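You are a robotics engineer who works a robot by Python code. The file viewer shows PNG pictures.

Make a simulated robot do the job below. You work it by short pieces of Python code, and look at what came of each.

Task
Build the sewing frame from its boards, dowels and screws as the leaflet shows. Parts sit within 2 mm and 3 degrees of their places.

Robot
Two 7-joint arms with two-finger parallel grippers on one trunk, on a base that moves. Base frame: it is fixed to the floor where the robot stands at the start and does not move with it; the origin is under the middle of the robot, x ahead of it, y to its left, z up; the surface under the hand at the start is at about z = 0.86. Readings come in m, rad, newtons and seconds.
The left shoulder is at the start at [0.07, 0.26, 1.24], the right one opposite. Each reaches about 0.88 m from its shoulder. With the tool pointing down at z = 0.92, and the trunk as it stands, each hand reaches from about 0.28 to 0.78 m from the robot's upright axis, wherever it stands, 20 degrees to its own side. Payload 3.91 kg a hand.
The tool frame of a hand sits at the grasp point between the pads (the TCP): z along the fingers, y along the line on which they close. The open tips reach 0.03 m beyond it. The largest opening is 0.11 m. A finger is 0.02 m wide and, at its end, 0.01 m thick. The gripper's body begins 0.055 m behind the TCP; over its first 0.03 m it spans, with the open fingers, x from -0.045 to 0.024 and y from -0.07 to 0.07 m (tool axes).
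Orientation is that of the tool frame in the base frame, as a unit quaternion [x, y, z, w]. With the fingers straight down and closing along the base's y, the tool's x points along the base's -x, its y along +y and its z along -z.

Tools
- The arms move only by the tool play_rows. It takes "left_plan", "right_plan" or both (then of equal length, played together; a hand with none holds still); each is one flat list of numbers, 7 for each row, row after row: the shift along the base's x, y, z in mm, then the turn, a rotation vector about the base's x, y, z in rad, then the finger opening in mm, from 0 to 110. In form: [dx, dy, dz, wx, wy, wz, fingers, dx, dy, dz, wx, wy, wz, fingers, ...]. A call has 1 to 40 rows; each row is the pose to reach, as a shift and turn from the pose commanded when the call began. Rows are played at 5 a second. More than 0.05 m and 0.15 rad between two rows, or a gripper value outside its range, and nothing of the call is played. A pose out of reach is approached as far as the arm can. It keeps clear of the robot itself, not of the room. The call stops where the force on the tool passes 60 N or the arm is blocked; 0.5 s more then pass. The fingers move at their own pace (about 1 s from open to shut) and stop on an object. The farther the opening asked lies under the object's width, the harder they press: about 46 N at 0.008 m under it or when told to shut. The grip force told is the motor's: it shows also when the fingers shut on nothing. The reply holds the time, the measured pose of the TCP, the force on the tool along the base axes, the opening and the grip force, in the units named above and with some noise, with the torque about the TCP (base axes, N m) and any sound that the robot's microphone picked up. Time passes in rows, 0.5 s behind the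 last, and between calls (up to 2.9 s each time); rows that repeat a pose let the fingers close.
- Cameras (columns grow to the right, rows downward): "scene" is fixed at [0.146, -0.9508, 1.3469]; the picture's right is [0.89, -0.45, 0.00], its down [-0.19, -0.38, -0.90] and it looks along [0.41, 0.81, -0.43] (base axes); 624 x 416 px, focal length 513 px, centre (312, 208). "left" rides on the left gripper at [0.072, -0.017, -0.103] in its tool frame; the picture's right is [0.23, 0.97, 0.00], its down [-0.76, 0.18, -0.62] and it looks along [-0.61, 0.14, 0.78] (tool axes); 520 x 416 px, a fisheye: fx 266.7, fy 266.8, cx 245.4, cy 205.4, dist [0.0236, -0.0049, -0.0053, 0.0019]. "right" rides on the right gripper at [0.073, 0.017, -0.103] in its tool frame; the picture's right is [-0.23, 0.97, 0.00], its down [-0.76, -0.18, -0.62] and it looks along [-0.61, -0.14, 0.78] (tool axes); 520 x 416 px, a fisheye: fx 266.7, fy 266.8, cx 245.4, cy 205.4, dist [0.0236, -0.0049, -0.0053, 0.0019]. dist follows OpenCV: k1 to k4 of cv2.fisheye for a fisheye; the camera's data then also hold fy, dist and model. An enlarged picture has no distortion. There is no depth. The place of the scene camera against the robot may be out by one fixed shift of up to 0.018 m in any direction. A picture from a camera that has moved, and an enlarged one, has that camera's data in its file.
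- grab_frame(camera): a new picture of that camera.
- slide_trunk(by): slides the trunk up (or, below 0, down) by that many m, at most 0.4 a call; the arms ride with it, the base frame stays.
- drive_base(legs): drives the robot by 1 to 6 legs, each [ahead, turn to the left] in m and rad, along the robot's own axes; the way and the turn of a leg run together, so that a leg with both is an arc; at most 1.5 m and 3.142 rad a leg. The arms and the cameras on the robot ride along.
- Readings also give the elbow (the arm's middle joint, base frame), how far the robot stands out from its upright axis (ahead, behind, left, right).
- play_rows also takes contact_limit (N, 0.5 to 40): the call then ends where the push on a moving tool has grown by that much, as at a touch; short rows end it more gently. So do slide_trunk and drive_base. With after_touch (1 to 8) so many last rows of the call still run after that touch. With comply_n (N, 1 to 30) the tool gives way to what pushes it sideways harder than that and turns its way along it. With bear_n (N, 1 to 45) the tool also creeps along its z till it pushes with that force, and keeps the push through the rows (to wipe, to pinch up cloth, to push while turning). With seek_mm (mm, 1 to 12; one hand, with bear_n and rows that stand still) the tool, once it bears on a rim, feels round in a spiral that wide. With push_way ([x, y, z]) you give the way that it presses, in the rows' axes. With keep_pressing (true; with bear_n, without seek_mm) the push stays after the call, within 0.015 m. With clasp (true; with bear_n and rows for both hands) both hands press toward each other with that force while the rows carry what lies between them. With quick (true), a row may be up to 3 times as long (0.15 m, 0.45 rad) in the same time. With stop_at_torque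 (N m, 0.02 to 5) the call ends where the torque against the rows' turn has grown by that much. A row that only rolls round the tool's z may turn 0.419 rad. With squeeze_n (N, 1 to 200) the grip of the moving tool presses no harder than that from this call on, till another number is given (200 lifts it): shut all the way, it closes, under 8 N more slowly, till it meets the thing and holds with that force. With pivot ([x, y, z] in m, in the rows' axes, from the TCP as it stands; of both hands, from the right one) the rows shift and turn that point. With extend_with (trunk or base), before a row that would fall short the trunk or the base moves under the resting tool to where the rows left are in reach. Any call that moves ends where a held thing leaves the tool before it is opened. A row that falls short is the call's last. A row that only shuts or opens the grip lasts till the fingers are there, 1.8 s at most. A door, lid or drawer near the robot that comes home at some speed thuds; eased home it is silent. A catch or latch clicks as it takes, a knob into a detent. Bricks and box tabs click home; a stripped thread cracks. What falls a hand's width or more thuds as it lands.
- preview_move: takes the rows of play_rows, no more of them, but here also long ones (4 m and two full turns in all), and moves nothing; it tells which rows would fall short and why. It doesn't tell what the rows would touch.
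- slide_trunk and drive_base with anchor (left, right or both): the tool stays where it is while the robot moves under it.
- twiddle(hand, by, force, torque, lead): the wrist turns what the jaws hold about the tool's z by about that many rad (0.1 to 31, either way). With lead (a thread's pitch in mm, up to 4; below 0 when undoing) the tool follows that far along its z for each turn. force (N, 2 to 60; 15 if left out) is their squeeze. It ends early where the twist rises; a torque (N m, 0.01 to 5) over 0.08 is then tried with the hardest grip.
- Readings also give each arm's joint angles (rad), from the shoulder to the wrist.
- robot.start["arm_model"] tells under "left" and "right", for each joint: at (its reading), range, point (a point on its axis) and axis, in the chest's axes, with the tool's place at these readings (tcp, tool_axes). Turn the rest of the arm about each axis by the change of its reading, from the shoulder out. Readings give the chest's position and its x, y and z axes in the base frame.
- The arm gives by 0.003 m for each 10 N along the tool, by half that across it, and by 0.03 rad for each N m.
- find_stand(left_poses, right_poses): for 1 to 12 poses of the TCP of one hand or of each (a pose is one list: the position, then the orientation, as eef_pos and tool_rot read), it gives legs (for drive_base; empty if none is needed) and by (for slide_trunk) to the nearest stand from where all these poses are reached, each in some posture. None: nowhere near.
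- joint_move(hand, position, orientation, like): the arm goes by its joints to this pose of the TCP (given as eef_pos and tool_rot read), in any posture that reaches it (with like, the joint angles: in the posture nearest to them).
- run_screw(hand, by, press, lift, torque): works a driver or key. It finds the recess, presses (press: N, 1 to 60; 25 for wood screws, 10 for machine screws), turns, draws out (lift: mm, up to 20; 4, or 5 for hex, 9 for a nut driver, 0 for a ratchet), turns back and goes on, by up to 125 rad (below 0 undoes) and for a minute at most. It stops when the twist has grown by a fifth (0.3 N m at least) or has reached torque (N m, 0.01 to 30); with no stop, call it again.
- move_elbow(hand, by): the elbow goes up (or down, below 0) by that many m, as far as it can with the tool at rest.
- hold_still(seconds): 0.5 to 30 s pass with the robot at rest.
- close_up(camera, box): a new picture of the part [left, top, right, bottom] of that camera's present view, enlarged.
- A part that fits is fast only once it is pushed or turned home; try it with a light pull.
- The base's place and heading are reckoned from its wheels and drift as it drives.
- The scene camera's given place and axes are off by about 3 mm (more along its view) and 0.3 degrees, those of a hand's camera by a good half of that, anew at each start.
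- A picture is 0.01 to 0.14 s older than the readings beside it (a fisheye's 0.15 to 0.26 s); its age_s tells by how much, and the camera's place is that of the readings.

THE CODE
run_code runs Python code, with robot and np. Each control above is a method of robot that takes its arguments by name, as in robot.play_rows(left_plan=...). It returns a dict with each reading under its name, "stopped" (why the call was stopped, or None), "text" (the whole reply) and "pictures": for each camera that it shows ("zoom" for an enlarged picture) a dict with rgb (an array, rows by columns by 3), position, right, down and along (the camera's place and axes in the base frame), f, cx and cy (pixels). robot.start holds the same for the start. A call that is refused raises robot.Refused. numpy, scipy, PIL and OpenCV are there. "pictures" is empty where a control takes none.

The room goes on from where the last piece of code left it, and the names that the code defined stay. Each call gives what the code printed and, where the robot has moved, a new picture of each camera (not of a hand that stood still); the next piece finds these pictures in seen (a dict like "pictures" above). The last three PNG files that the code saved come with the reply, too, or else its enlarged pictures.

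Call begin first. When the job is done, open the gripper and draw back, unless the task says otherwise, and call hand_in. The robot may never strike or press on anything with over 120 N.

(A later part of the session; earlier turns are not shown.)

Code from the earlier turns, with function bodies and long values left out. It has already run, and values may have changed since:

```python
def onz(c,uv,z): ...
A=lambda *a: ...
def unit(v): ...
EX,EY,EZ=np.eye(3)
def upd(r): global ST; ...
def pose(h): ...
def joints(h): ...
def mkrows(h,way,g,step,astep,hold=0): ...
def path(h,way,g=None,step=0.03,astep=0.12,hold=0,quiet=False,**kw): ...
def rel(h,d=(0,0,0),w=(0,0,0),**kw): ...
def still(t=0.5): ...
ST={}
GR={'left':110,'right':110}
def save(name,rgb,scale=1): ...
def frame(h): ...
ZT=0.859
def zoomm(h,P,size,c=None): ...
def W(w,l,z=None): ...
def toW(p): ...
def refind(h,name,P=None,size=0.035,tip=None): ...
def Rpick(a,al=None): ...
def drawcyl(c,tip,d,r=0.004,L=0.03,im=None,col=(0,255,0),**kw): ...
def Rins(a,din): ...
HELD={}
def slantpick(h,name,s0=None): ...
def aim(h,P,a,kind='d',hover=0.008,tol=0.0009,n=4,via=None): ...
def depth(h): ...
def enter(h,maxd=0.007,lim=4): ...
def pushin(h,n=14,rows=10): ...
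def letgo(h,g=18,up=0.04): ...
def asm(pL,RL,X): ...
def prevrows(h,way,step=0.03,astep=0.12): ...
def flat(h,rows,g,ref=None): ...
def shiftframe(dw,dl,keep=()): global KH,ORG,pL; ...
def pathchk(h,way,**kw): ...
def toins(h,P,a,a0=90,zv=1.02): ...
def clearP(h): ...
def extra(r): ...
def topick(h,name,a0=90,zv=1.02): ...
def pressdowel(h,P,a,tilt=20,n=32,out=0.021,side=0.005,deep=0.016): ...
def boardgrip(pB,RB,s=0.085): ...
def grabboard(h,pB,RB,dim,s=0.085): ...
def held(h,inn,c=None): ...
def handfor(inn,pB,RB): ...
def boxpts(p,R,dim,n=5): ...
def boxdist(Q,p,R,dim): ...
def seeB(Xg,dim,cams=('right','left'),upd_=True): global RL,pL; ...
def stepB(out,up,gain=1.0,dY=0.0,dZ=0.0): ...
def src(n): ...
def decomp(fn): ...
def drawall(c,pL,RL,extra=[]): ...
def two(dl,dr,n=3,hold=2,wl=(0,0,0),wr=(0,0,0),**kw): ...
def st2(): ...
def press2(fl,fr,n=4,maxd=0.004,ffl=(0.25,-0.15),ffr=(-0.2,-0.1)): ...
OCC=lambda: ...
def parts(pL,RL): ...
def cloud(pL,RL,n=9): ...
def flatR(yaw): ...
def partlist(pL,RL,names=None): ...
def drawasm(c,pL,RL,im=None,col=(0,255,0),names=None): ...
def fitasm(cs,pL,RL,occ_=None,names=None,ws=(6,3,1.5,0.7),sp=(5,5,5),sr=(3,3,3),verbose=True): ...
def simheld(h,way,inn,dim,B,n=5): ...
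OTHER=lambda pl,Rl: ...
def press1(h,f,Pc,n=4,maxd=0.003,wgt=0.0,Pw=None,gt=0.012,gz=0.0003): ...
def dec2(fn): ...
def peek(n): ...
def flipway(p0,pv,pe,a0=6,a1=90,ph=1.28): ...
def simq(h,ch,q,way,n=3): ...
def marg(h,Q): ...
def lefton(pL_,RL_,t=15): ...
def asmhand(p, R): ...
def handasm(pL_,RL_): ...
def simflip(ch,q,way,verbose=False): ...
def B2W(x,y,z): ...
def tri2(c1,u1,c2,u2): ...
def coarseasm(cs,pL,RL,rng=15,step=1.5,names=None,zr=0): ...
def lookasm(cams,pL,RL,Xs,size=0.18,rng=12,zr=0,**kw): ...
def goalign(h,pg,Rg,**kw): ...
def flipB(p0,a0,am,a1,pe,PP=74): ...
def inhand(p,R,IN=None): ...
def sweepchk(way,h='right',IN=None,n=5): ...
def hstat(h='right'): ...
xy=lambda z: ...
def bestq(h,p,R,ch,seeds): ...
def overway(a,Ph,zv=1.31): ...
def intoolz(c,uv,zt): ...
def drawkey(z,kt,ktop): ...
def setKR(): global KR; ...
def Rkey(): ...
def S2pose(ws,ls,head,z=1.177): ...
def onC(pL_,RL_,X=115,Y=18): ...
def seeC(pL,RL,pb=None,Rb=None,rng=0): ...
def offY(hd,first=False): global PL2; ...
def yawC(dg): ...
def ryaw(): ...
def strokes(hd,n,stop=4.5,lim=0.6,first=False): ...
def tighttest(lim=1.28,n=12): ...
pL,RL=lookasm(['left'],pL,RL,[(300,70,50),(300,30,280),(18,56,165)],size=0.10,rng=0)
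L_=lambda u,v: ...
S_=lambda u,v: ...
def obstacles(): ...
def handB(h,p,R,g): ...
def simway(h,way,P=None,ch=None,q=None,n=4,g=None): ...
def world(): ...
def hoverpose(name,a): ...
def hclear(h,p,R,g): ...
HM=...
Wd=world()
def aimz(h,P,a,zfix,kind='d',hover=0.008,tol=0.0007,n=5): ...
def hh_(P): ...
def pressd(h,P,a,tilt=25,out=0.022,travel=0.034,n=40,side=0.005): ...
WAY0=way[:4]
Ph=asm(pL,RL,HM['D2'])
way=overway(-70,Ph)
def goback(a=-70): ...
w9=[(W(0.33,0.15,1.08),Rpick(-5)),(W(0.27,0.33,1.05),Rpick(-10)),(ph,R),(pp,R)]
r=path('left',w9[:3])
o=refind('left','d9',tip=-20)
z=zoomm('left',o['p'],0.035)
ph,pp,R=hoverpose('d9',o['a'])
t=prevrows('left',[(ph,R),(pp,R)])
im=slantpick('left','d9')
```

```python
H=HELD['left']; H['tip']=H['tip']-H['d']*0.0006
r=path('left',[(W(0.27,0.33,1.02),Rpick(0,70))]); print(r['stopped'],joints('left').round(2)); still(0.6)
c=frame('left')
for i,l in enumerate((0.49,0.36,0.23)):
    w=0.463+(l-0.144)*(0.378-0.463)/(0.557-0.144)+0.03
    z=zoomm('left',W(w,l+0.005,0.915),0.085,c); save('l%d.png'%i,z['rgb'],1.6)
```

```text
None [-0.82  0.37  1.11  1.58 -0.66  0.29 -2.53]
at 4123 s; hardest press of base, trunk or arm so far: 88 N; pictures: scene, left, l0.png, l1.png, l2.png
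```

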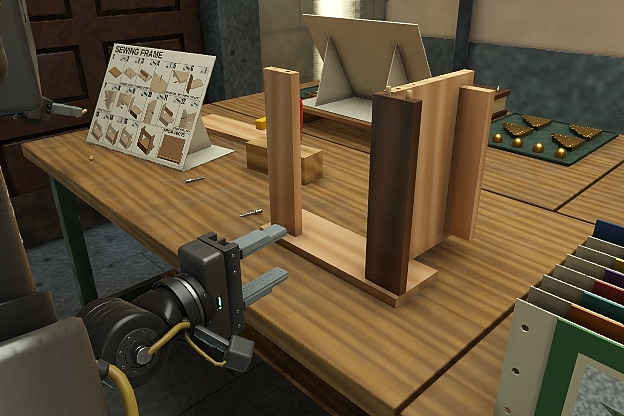

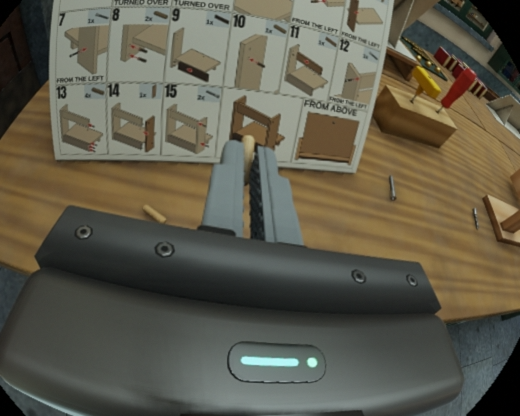

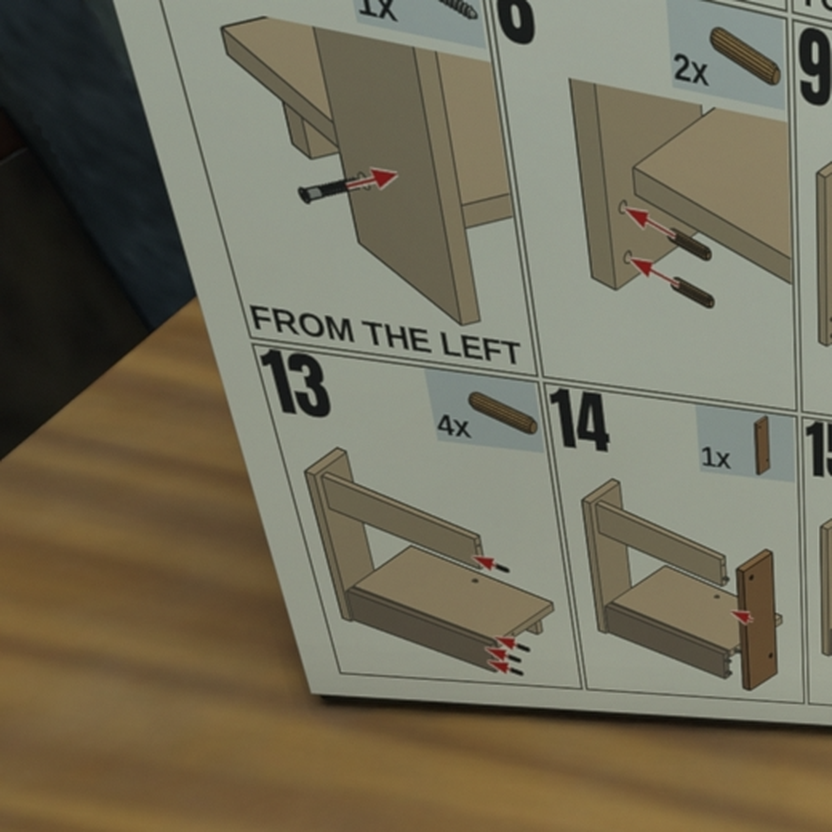

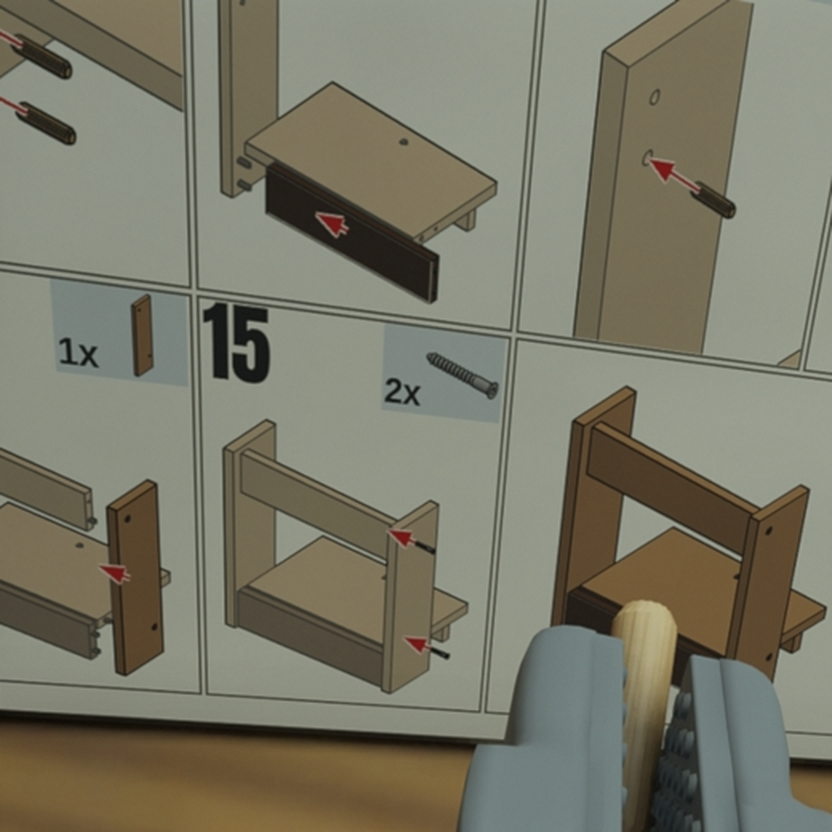

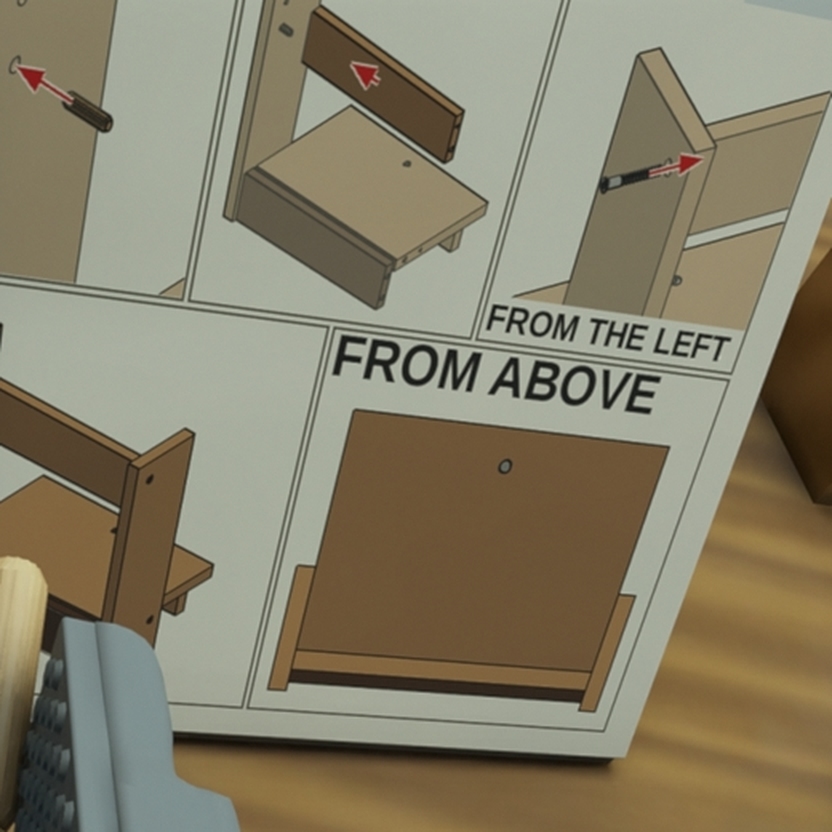

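```python
def carryover(name,a=-70,pre=()):
    global Ph,way,H
    H=HELD['left']; Ph=asm(pL,RL,HM[name]); way=overway(a,Ph)
    w=list(pre)+way[:1]; t=prevrows('left',w); assert t.startswith('every'),t
    r=path('left',w); assert r['stopped'] is None
    ez=ST['left_elbow'][2]; print(joints('left').round(2),ez)
    if ez<1.34: r=upd(robot.move_elbow(hand='left',by=float(1.36-ez))); print(joints('left').round(2))
    rows=mkrows('left',way[1:],GR['left'],0.06,0.3); t=robot.preview_move(left_plan=flat('left',rows[:40],GR['left']))['text']; assert t.startswith('every'),t
    r=path('left',way[1:4]); print(r['stopped'],joints('left').round(2)); assert r['stopped'] is None
    t=prevrows('left',way[4:]); assert t.startswith('every'),t
    simway('left',way[4:],Wd)
    r=path('left',way[4:]); print(r['stopped'],joints('left').round(2)); assert r['stopped'] is None
simway('left',[w9[0],WAY0[0]],Wd)
carryover('P',-70,[w9[0]])
im=aim('left',Ph,-70,tol=0.0007,n=5); save('a.png',im)
```

```text
[0.33 0.15 1.08] q [-0.85  0.52  0.97  2.3  -0.88 -0.47 -1.93] err 0.000 arm 0.292 hand 0.177
   [0.46 0.03 1.08] q [-0.3   0.75  0.38  2.25 -0.93 -0.92 -1.67] err 0.000 arm 0.216 hand 0.125
[-0.3   0.73  0.4   2.26 -0.93 -0.93 -1.7 ] 1.1444
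[-0.    1.47 -0.73  2.26  0.07 -0.92 -1.56]
None [ 1.44  1.16 -0.99  2.09 -1.33 -0.12  1.1 ]
   [ 0.436 -0.501  1.31 ] q [ 1.58  0.23 -1.18  1.76 -1.36 -0.3   2.09] err 0.000 arm 0.189 hand 0.104
   [ 0.436 -0.501  1.266] q [ 1.5   0.24 -1.22  1.78 -1.3  -0.37  2.05] err 0.000 arm 0.162 hand 0.061
None [ 1.64  0.27 -1.44  1.8  -1.1  -0.29  2.1 ]
  hole-tip [ -0.2   0.1 -11.2] dia 7.90 sc 1.00 z 1.1756
at 4139 s; hardest press of base, trunk or arm so far: 88 N; pictures: scene, left, a.png
```

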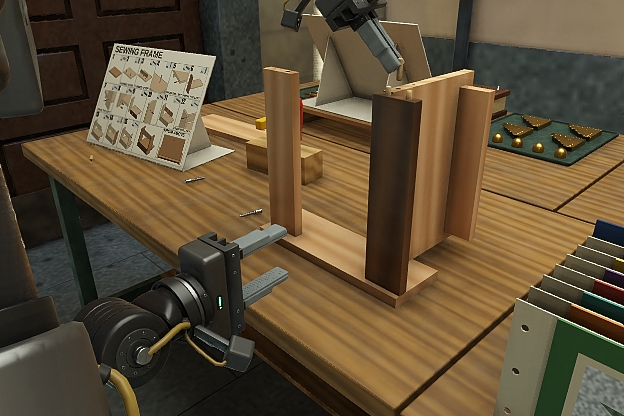

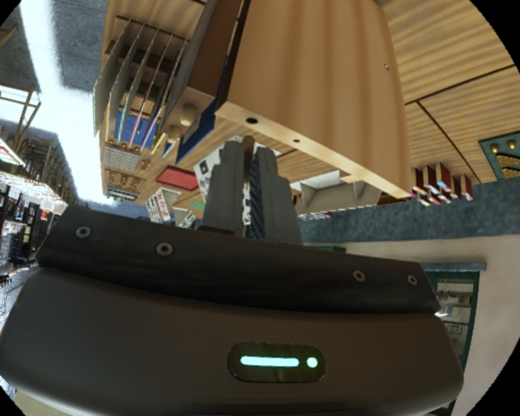

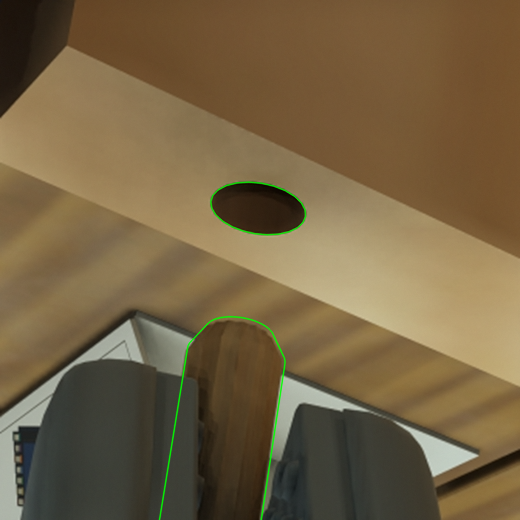

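```python
d=enter('left',0.007,3)
z=zoomm('left',H['hole'],0.025); save('a.png',z['rgb'])
```

```text
touch True depth 3.2 [-0.16, 0.11, -0.6]
at 4144 s; hardest press of base, trunk or arm so far: 88 N; pictures: scene, left, a.png
```

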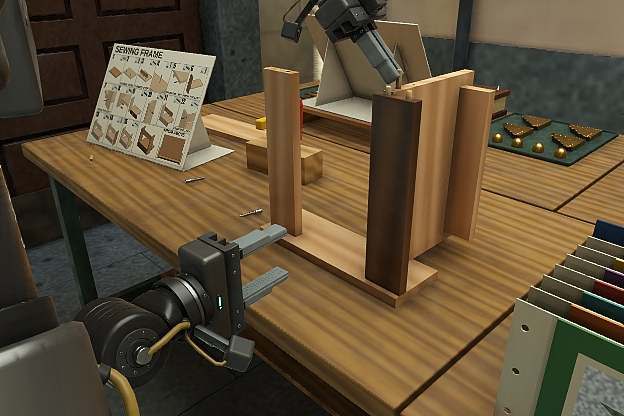

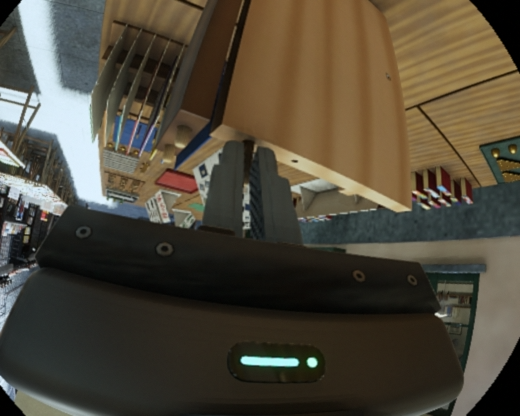

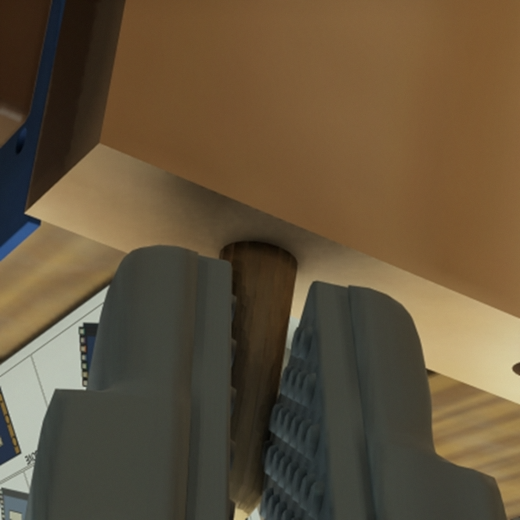

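```python
pushin('left'); assert depth('left')>6
letgo('left'); still(0.5)
PP=H['hole'].copy()
z=zoomm('left',PP+EZ*0.01,0.03); save('b.png',drawcyl(z,PP+EZ*0.022,EZ,0.004,0.022))
im=pressd('left',PP,-70,out=0.023,travel=0.038); save('a.png',im)
```

```text
pushed depth 10.8 [-1.11, 2.33, 10.12]
  eased depth 10.3 [-1.9, 3.2, 1.5]
  press: 28.9 -> 13.8 True [1.0, 2.0, 4.5] [ 1.68  0.11 -1.56  1.58 -1.21 -0.14  2.1 ]
at 4166 s; hardest press of base, trunk or arm so far: 88 N; pictures: scene, left, b.png, a.png
```

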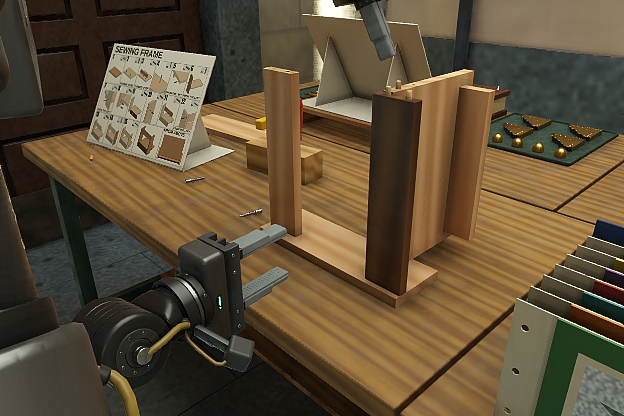

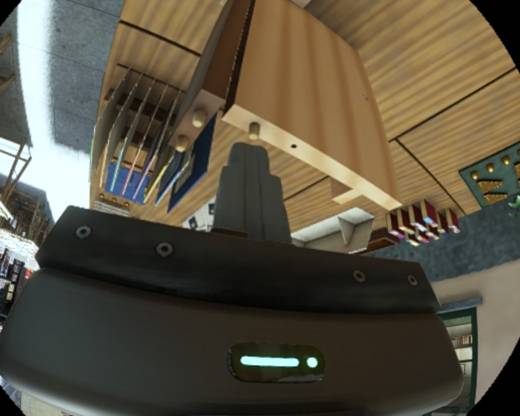

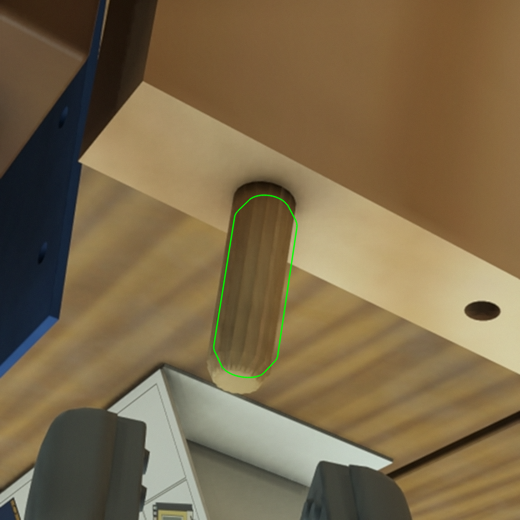

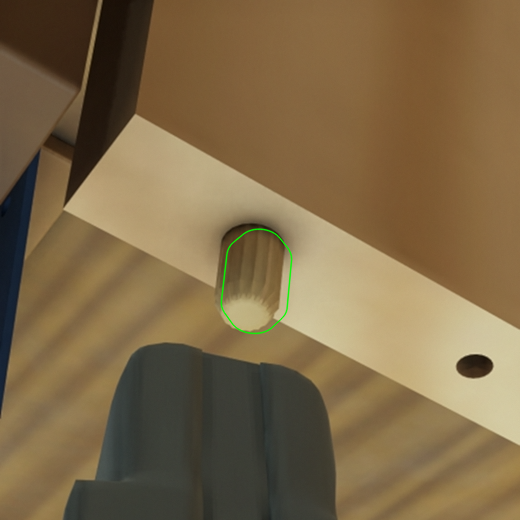

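```python
goback()
r=upd(robot.move_elbow(hand='left',by=-0.08)); print(r['stopped'],joints('left').round(2),toW(A(ST['left_elbow'])).round(3))
ph,pp,R=hoverpose('d10',63.5)
w10=[(W(0.33,0.15,1.08),Rpick(10)),(W(0.29,0.30,1.02),Rpick(45)),(ph,R),(pp,R)]
simway('left',w10,Wd); print(prevrows('left',w10))
```

```text
None [ 1.14  1.5  -1.96  2.26  0.17 -0.91 -1.53] [0.203 0.274 1.377]
None [-0.43  1.29 -0.08  2.27 -0.25 -0.91 -1.56] [0.141 0.277 1.3  ]
   [0.33 0.15 1.08] q [-1.12  0.76  0.67  2.39 -0.23 -0.8  -1.83] err 0.000 arm 0.234 hand 0.127
   [0.29 0.3  1.02] q [-0.98  0.58  0.67  2.09 -0.06 -0.95 -1.83] err 0.000 arm 0.264 hand 0.157
   [0.302 0.347 0.932] q [-0.68  0.56  0.43  1.73  0.31 -1.01 -1.99] err 0.000 arm 0.184 hand 0.097
   [0.319 0.381 0.886] q [-0.56  0.58  0.41  1.46  0.24 -0.84 -1.95] err 0.000 arm 0.142 hand 0.056
every row is in reach
at 4177 s; hardest press of base, trunk or arm so far: 88 N; pictures: scene, left
```

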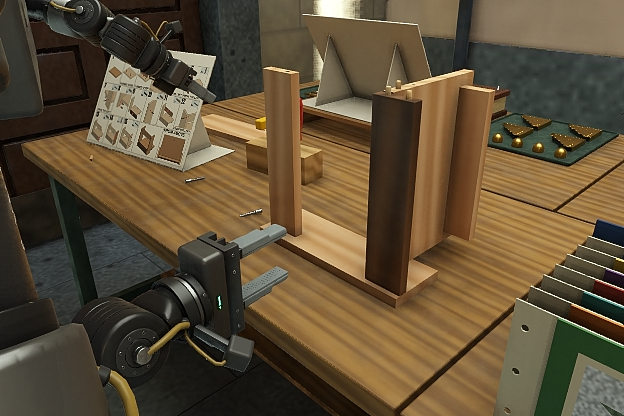

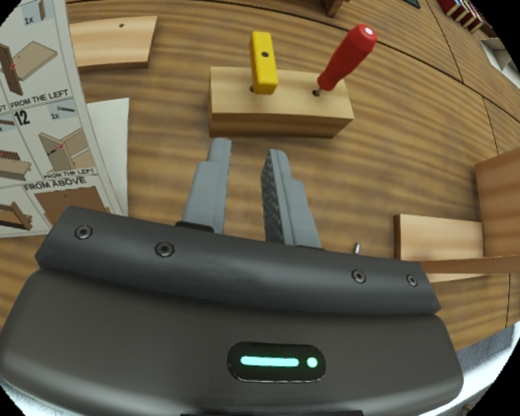

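```python
r=path('left',w10[:3]); print(r['stopped'],joints('left').round(2)); still(0.6)
o=refind('left','d10',tip=63)
assert o['score']>0.35 and abs(o['a']-63.5)<6
im=slantpick('left','d10'); save('a.png',im); print(HELD['left'])
```

```text
None [-0.57  0.41  0.57  1.72  0.32 -0.96 -2.25]
d10 [0.3287 0.4047 0.863 ] 63.5 0.43
  off along 1.5 side -0.2
  off along 0.5 side 0.0
  corner z 0.8600 s 5.1
  gap 0.0063
{'name': 'd10', 'd': array([0.641 , 0.    , 0.7676]), 'tip': array([0.0088, 0.    , 0.0467]), 'L': 0.03, 's': np.float64(0.005091881632903361)}
at 4192 s; hardest press of base, trunk or arm so far: 88 N; pictures: scene, left, a.png
```

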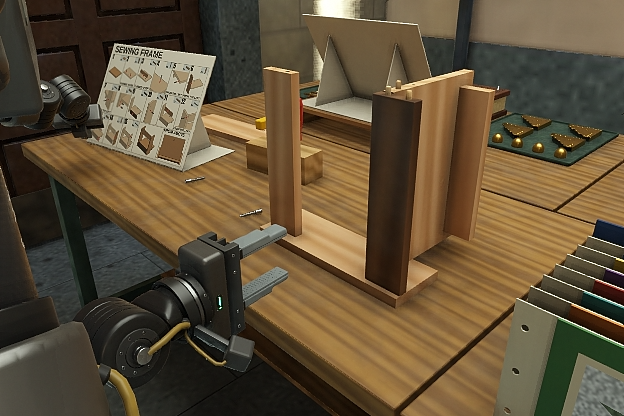

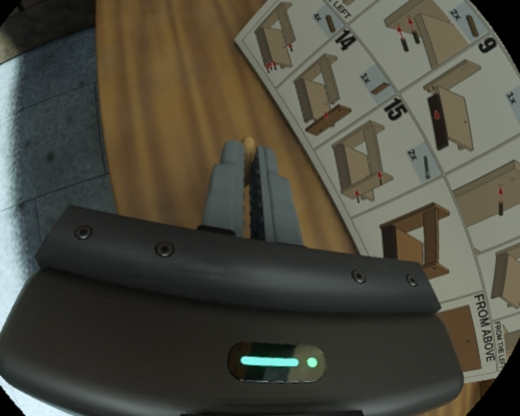

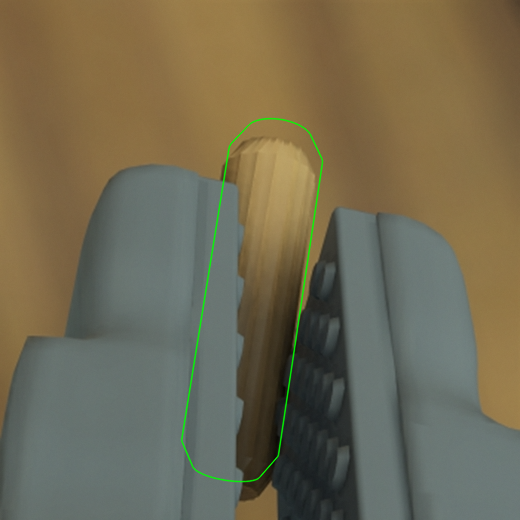

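```python
H=HELD['left']; H['tip']=H['tip']-H['d']*0.0012
carryover('C',-60,[w10[1],w10[0]])
im=aim('left',Ph,-60,tol=0.0007,n=5); save('a.png',im)
```

```text
[-0.37  0.9   0.24  2.26 -0.69 -0.94 -1.66] 1.1871
[ 0.19  1.48 -0.96  2.26  0.12 -0.92 -1.58]
None [ 1.57  1.18 -1.14  2.08 -1.27 -0.09  1.12]
   [ 0.407 -0.296  1.31 ] q [ 1.68  0.72 -1.19  2.39 -1.41 -0.17  2.5 ] err 0.000 arm 0.197 hand 0.103
   [ 0.407 -0.296  1.265] q [ 1.57  0.73 -1.22  2.41 -1.37 -0.3   2.45] err 0.000 arm 0.154 hand 0.060
None [ 1.71  0.77 -1.45  2.4  -1.2  -0.31  2.44]
  hole-tip [-0.5  1.8 -9.5] dia 8.11 sc 1.00 z 1.1772
  hole-tip [-0.   1.  -8.5] dia 7.85 sc 1.00 z 1.1766
  hole-tip [-0.  -0.5 -8.4] dia 7.90 sc 1.00 z 1.1765
at 4210 s; hardest press of base, trunk or arm so far: 88 N; pictures: scene, left, a.png
```

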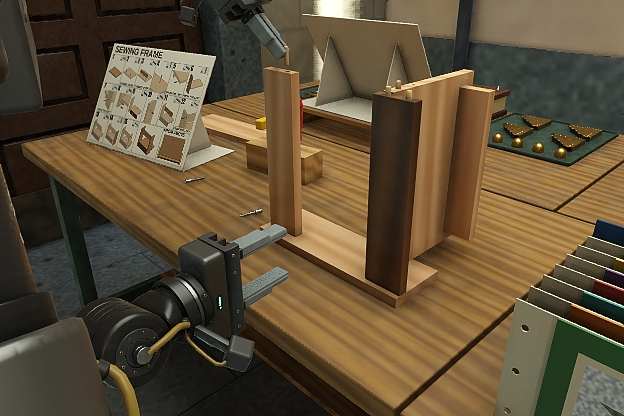

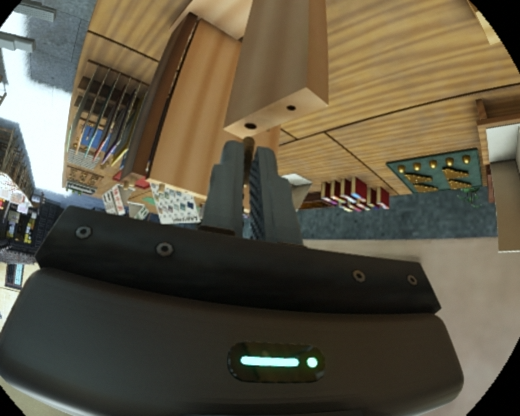

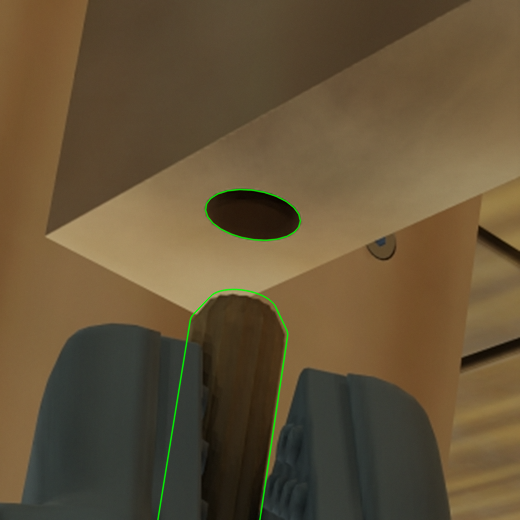

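```python
d=enter('left',0.007,3)
z=zoomm('left',H['hole'],0.025); save('a.png',z['rgb'])
```

```text
touch True depth 1.8 [-0.03, 0.33, 0.75]
at 4214 s; hardest press of base, trunk or arm so far: 88 N; pictures: scene, left, a.png
```

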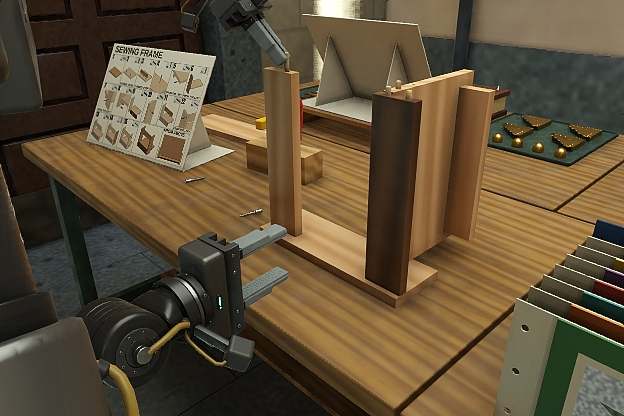

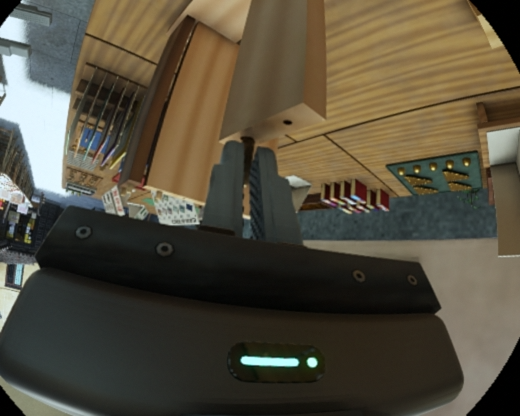

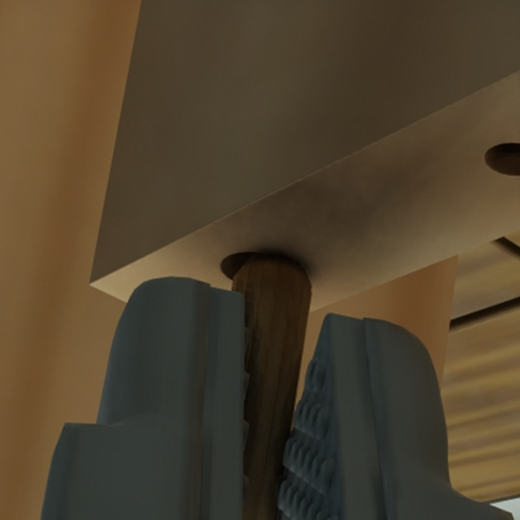

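```python
rt=A(z['right']).copy(); rt[2]=0; rt=unit(rt)
rel('left',EZ*0.002-rt*0.0014,step=0.002,hold=1)
d=enter('left',0.007,3)
z=zoomm('left',H['hole'],0.025); save('a.png',z['rgb'])
```

```text
touch True depth 4.6 [0.22, -0.82, -1.5]
at 4217 s; hardest press of base, trunk or arm so far: 88 N; pictures: scene, left, a.png
```

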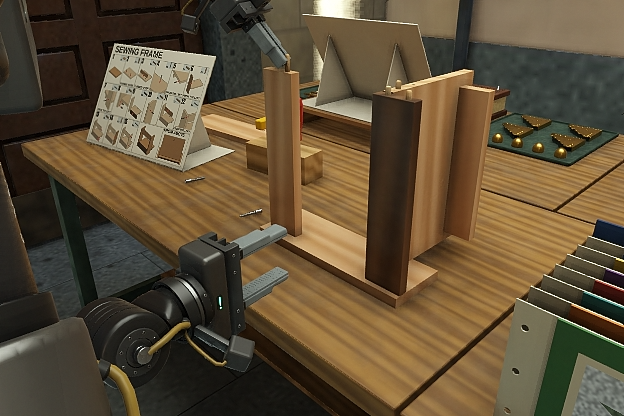

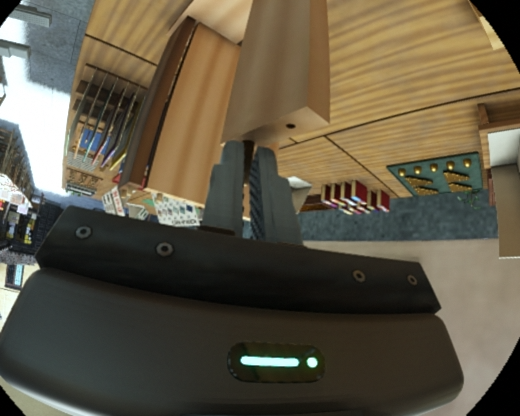

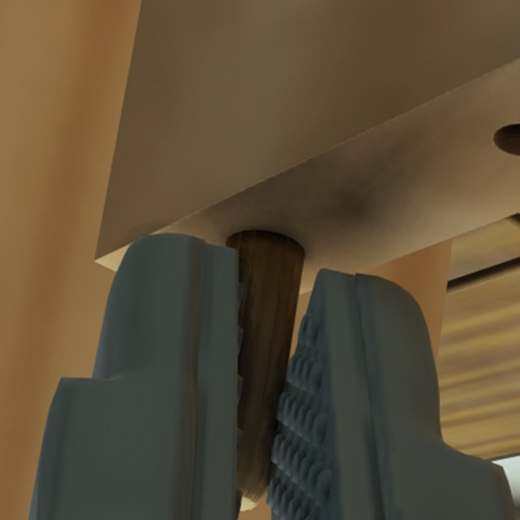

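```python
pushin('left'); assert depth('left')>6
letgo('left'); still(0.5)
PC=H['hole'].copy()
z=zoomm('left',PC+EZ*0.01,0.03); save('b.png',drawcyl(z,PC+EZ*0.022,EZ,0.004,0.022))
```

```text
pushed depth 9.8 [-0.36, 1.15, 10.66]
  eased depth 9.4 [1.4, -0.9, 3.2]
at 4224 s; hardest press of base, trunk or arm so far: 88 N; pictures: scene, left, b.png
```

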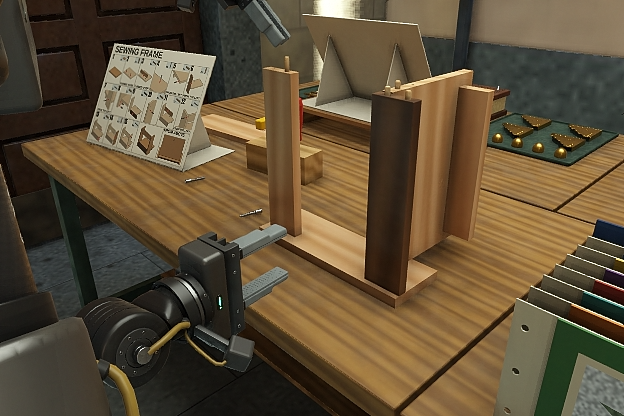

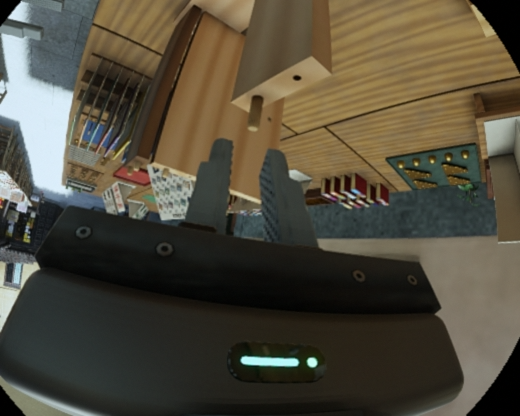

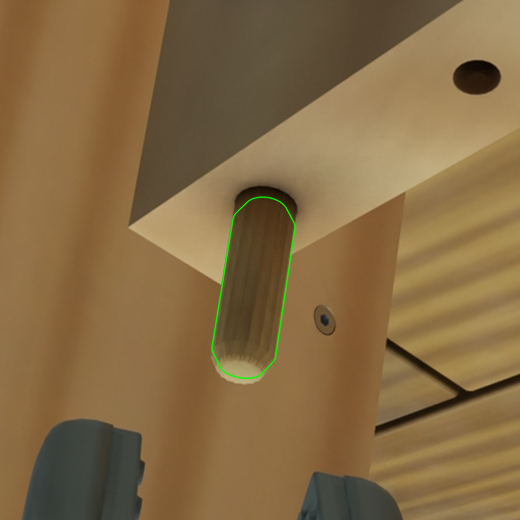

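```python
im=pressd('left',PC,-60,tilt=20,out=0.0225,travel=0.036); save('a.png',im)
```

```text
press: 23.9 -> 11.8 True [0.8, 1.5, 6.6] [ 1.81  0.55 -1.69  2.2  -1.24 -0.12  2.47]
at 4239 s; hardest press of base, trunk or arm so far: 88 N; pictures: scene, left, a.png
```

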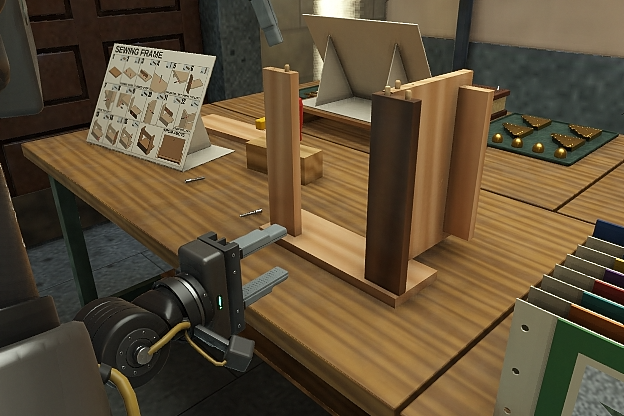

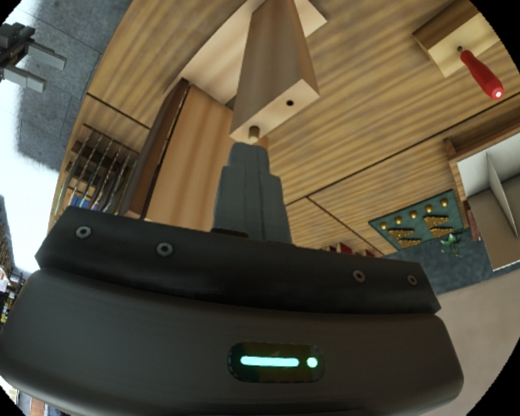

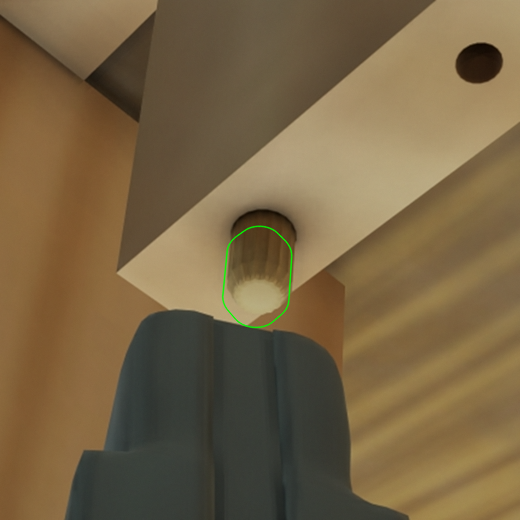

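```python
goback(-60)
r=upd(robot.move_elbow(hand='left',by=-0.1))
peek('Rfw'); peek('Rpick'); peek('goto'); peek('drive'); peek('obstacles')
wl=[(W(0.33,0.15,1.12),Rpick(20,55)),(W(0.2,0.35,1.25),Rpick(80,75))]
simway('left',wl,Wd); print(prevrows('left',wl))
```

```text
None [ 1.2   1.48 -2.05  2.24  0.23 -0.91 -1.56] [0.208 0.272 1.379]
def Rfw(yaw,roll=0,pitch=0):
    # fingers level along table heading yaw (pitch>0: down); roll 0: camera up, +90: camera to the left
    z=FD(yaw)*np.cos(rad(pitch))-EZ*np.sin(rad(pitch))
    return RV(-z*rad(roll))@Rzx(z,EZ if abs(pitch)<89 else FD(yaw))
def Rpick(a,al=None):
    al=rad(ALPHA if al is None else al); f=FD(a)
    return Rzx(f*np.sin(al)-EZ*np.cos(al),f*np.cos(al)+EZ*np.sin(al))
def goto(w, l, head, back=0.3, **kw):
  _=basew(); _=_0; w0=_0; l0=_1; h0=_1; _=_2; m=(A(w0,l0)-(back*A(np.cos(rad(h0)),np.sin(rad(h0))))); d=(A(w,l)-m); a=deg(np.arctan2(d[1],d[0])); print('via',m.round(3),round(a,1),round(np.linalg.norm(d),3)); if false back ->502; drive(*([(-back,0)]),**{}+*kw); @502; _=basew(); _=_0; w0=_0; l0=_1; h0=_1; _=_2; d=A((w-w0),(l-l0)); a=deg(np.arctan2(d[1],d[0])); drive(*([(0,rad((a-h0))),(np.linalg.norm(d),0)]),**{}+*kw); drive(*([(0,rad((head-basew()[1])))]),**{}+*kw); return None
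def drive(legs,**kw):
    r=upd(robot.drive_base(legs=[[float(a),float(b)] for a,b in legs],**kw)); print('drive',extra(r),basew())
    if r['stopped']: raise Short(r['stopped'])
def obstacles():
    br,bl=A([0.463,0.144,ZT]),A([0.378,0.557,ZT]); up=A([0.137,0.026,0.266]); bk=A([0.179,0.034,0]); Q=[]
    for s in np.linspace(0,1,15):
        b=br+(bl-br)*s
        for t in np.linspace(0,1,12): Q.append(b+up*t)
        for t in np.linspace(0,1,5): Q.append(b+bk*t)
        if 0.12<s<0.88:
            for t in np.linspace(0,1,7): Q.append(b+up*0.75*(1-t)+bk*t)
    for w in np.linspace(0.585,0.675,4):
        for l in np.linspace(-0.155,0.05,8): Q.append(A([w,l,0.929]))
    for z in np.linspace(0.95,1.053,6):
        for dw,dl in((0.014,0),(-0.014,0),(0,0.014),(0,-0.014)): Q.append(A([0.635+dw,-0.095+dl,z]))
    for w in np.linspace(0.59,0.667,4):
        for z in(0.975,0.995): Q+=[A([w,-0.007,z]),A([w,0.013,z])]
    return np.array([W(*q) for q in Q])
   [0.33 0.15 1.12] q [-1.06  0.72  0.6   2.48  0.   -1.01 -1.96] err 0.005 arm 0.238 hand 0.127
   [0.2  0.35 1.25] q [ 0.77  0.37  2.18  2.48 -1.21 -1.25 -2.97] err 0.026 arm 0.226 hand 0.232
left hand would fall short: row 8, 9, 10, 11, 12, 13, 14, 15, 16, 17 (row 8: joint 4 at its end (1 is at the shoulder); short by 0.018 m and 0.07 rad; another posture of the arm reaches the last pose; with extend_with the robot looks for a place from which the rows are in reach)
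at 4249 s; hardest press of base, trunk or arm so far: 88 N; pictures: scene, left
```

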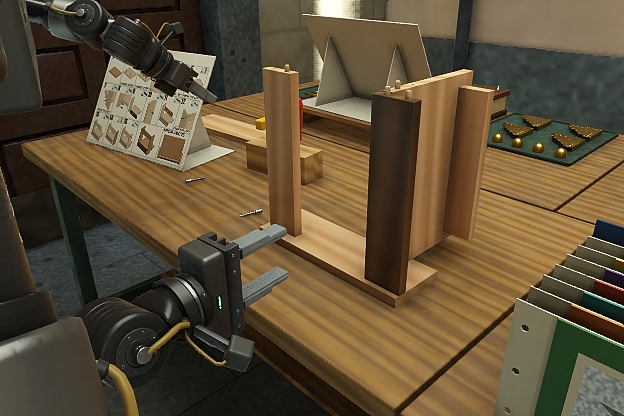

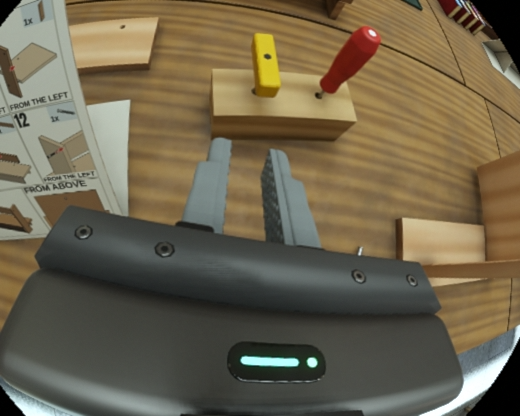

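```python
wl=[(W(0.38,0.10,1.16),Rpick(15,55)),(W(0.30,0.45,1.25),Rpick(60,70)),(W(0.22,0.62,1.30),Rpick(75,80))]
simway('left',wl,Wd); t=prevrows('left',wl); print(t)
if t.startswith('every'):
    r=path('left',wl); print(r['stopped'],joints('left').round(2)); still(0.6); c=frame('left'); save('a.png',c['rgb'],2)
```

```text
[0.38 0.1  1.16] q [-1.12  1.12  0.63  2.48 -0.1  -1.1  -1.57] err 0.022 arm 0.236 hand 0.131
   [0.3  0.45 1.25] q [-1.    0.71  1.34  2.05 -0.53 -1.08 -1.55] err 0.009 arm 0.307 hand 0.196
   [0.22 0.62 1.3 ] q [-1.12  0.76  1.41  1.57 -0.06 -0.86 -1.86] err 0.000 arm 0.323 hand 0.242
left hand would fall short: row 5, 6, 7, 8 (row 5: joint 1, 4 at its end (1 is at the shoulder); short by 0.025 m and 0.07 rad; another posture of the arm reaches the last pose; with extend_with the robot looks for a place from which the rows are in reach)
at 4249 s; hardest press of base, trunk or arm so far: 88 N; pictures: scene
```

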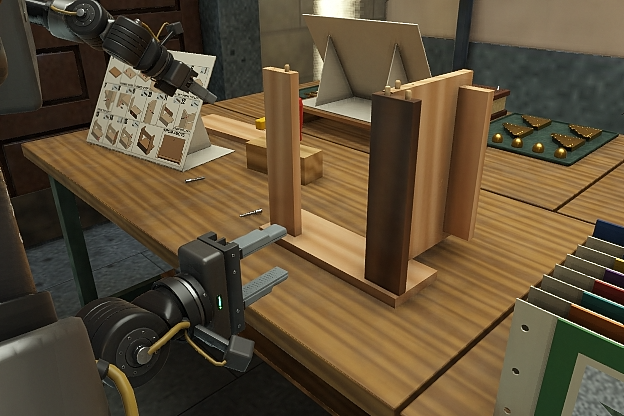

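```python
wl=[w10[0],w10[1],(W(0.27,0.48,1.12),Rpick(65,62)),(W(0.22,0.62,1.30),Rpick(75,80))]
simway('left',wl,Wd); t=prevrows('left',wl); print(t)
if t.startswith('every'):
    r=path('left',wl); print(r['stopped'],joints('left').round(2)); still(0.6); c=frame('left'); save('a.png',c['rgb'],2)
```

```text
[0.33 0.15 1.08] q [-1.12  0.76  0.64  2.38 -0.2  -0.8  -1.86] err 0.000 arm 0.231 hand 0.124
   [0.29 0.3  1.02] q [-0.98  0.59  0.64  2.08 -0.03 -0.94 -1.84] err 0.000 arm 0.264 hand 0.157
   [0.27 0.48 1.12] q [-1.05  0.68  1.01  1.82 -0.13 -0.96 -1.65] err 0.000 arm 0.268 hand 0.165
   [0.22 0.62 1.3 ] q [-1.12  0.76  1.41  1.57 -0.06 -0.86 -1.86] err 0.000 arm 0.290 hand 0.213
every row is in reach
None [-0.86  0.73  1.47  1.58 -0.08 -0.87 -2.15]
at 4256 s; hardest press of base, trunk or arm so far: 88 N; pictures: scene, left, a.png
```

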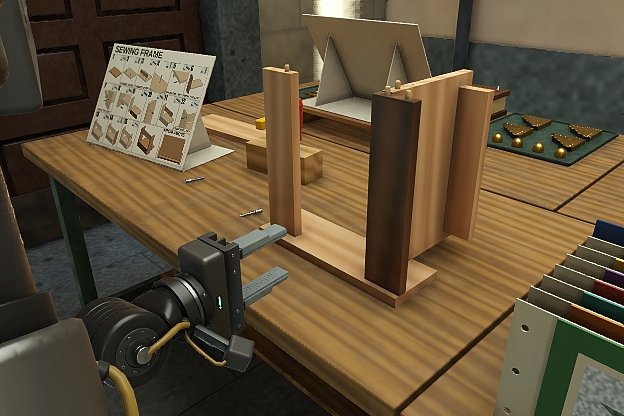

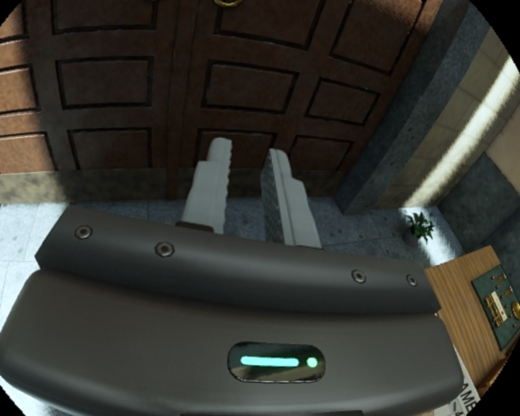

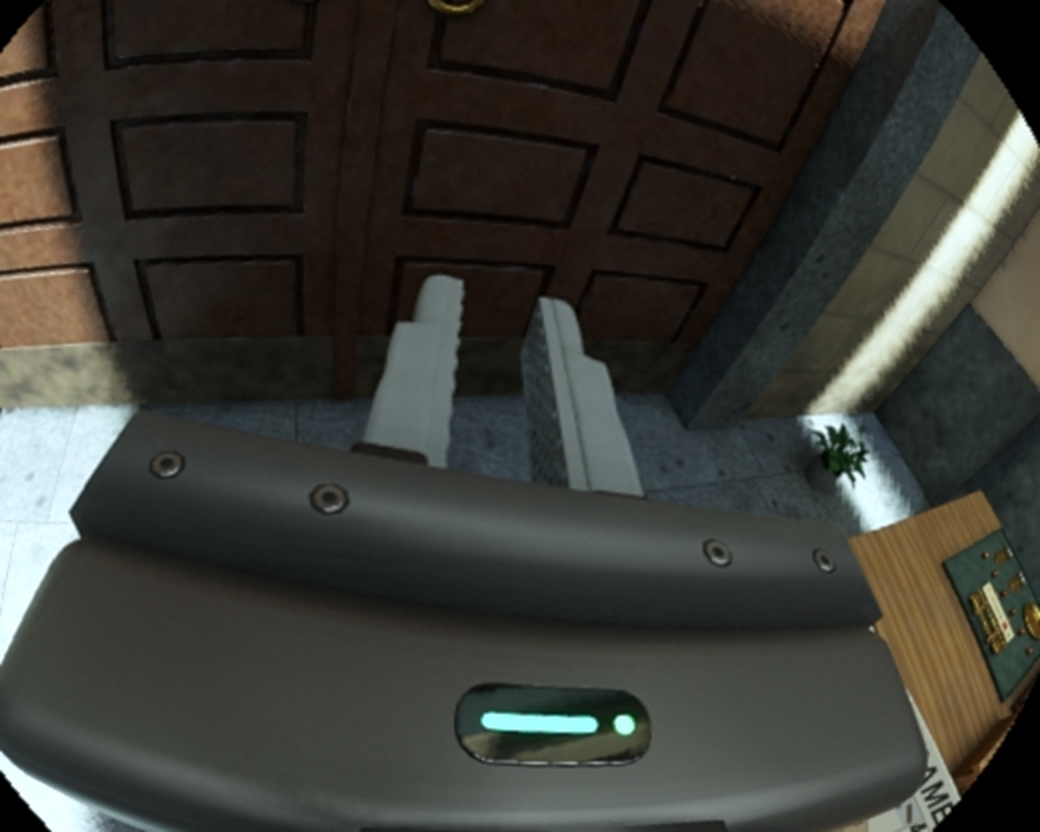

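```python
peek('onz')
for px in ((5,408),(200,403),(400,398),(670,393),(690,430),(800,416),(870,412),(925,500),(835,470)):
    print(px,toW(onz(c,(px[0]/2,px[1]/2),0.0)).round(2))
for px in ((980,492),(850,540)): print(px,toW(onz(c,(px[0]/2,px[1]/2),ZT)).round(2))
wl=[(W(0.25,0.62,1.25),Rpick(70,45))]
t=prevrows('left',wl); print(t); simway('left',wl,Wd)
if t.startswith('every'):
    r=path('left',wl); print(r['stopped'],joints('left').round(2)); still(0.6); c=frame('left'); save('a.png',c['rgb'],2)
```

```text
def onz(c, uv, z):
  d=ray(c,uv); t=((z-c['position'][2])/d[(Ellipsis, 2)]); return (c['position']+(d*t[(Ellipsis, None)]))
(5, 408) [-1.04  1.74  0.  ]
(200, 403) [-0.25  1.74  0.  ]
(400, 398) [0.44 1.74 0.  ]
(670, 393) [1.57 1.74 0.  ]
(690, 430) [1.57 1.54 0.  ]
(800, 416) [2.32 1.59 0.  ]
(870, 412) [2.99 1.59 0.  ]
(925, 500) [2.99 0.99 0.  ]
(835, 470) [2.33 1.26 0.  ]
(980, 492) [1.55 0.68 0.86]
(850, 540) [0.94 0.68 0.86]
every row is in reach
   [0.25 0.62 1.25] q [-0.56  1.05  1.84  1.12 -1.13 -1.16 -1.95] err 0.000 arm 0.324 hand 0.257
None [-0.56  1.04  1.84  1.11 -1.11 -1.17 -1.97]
at 4258 s; hardest press of base, trunk or arm so far: 88 N; pictures: scene, left, a.png
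```

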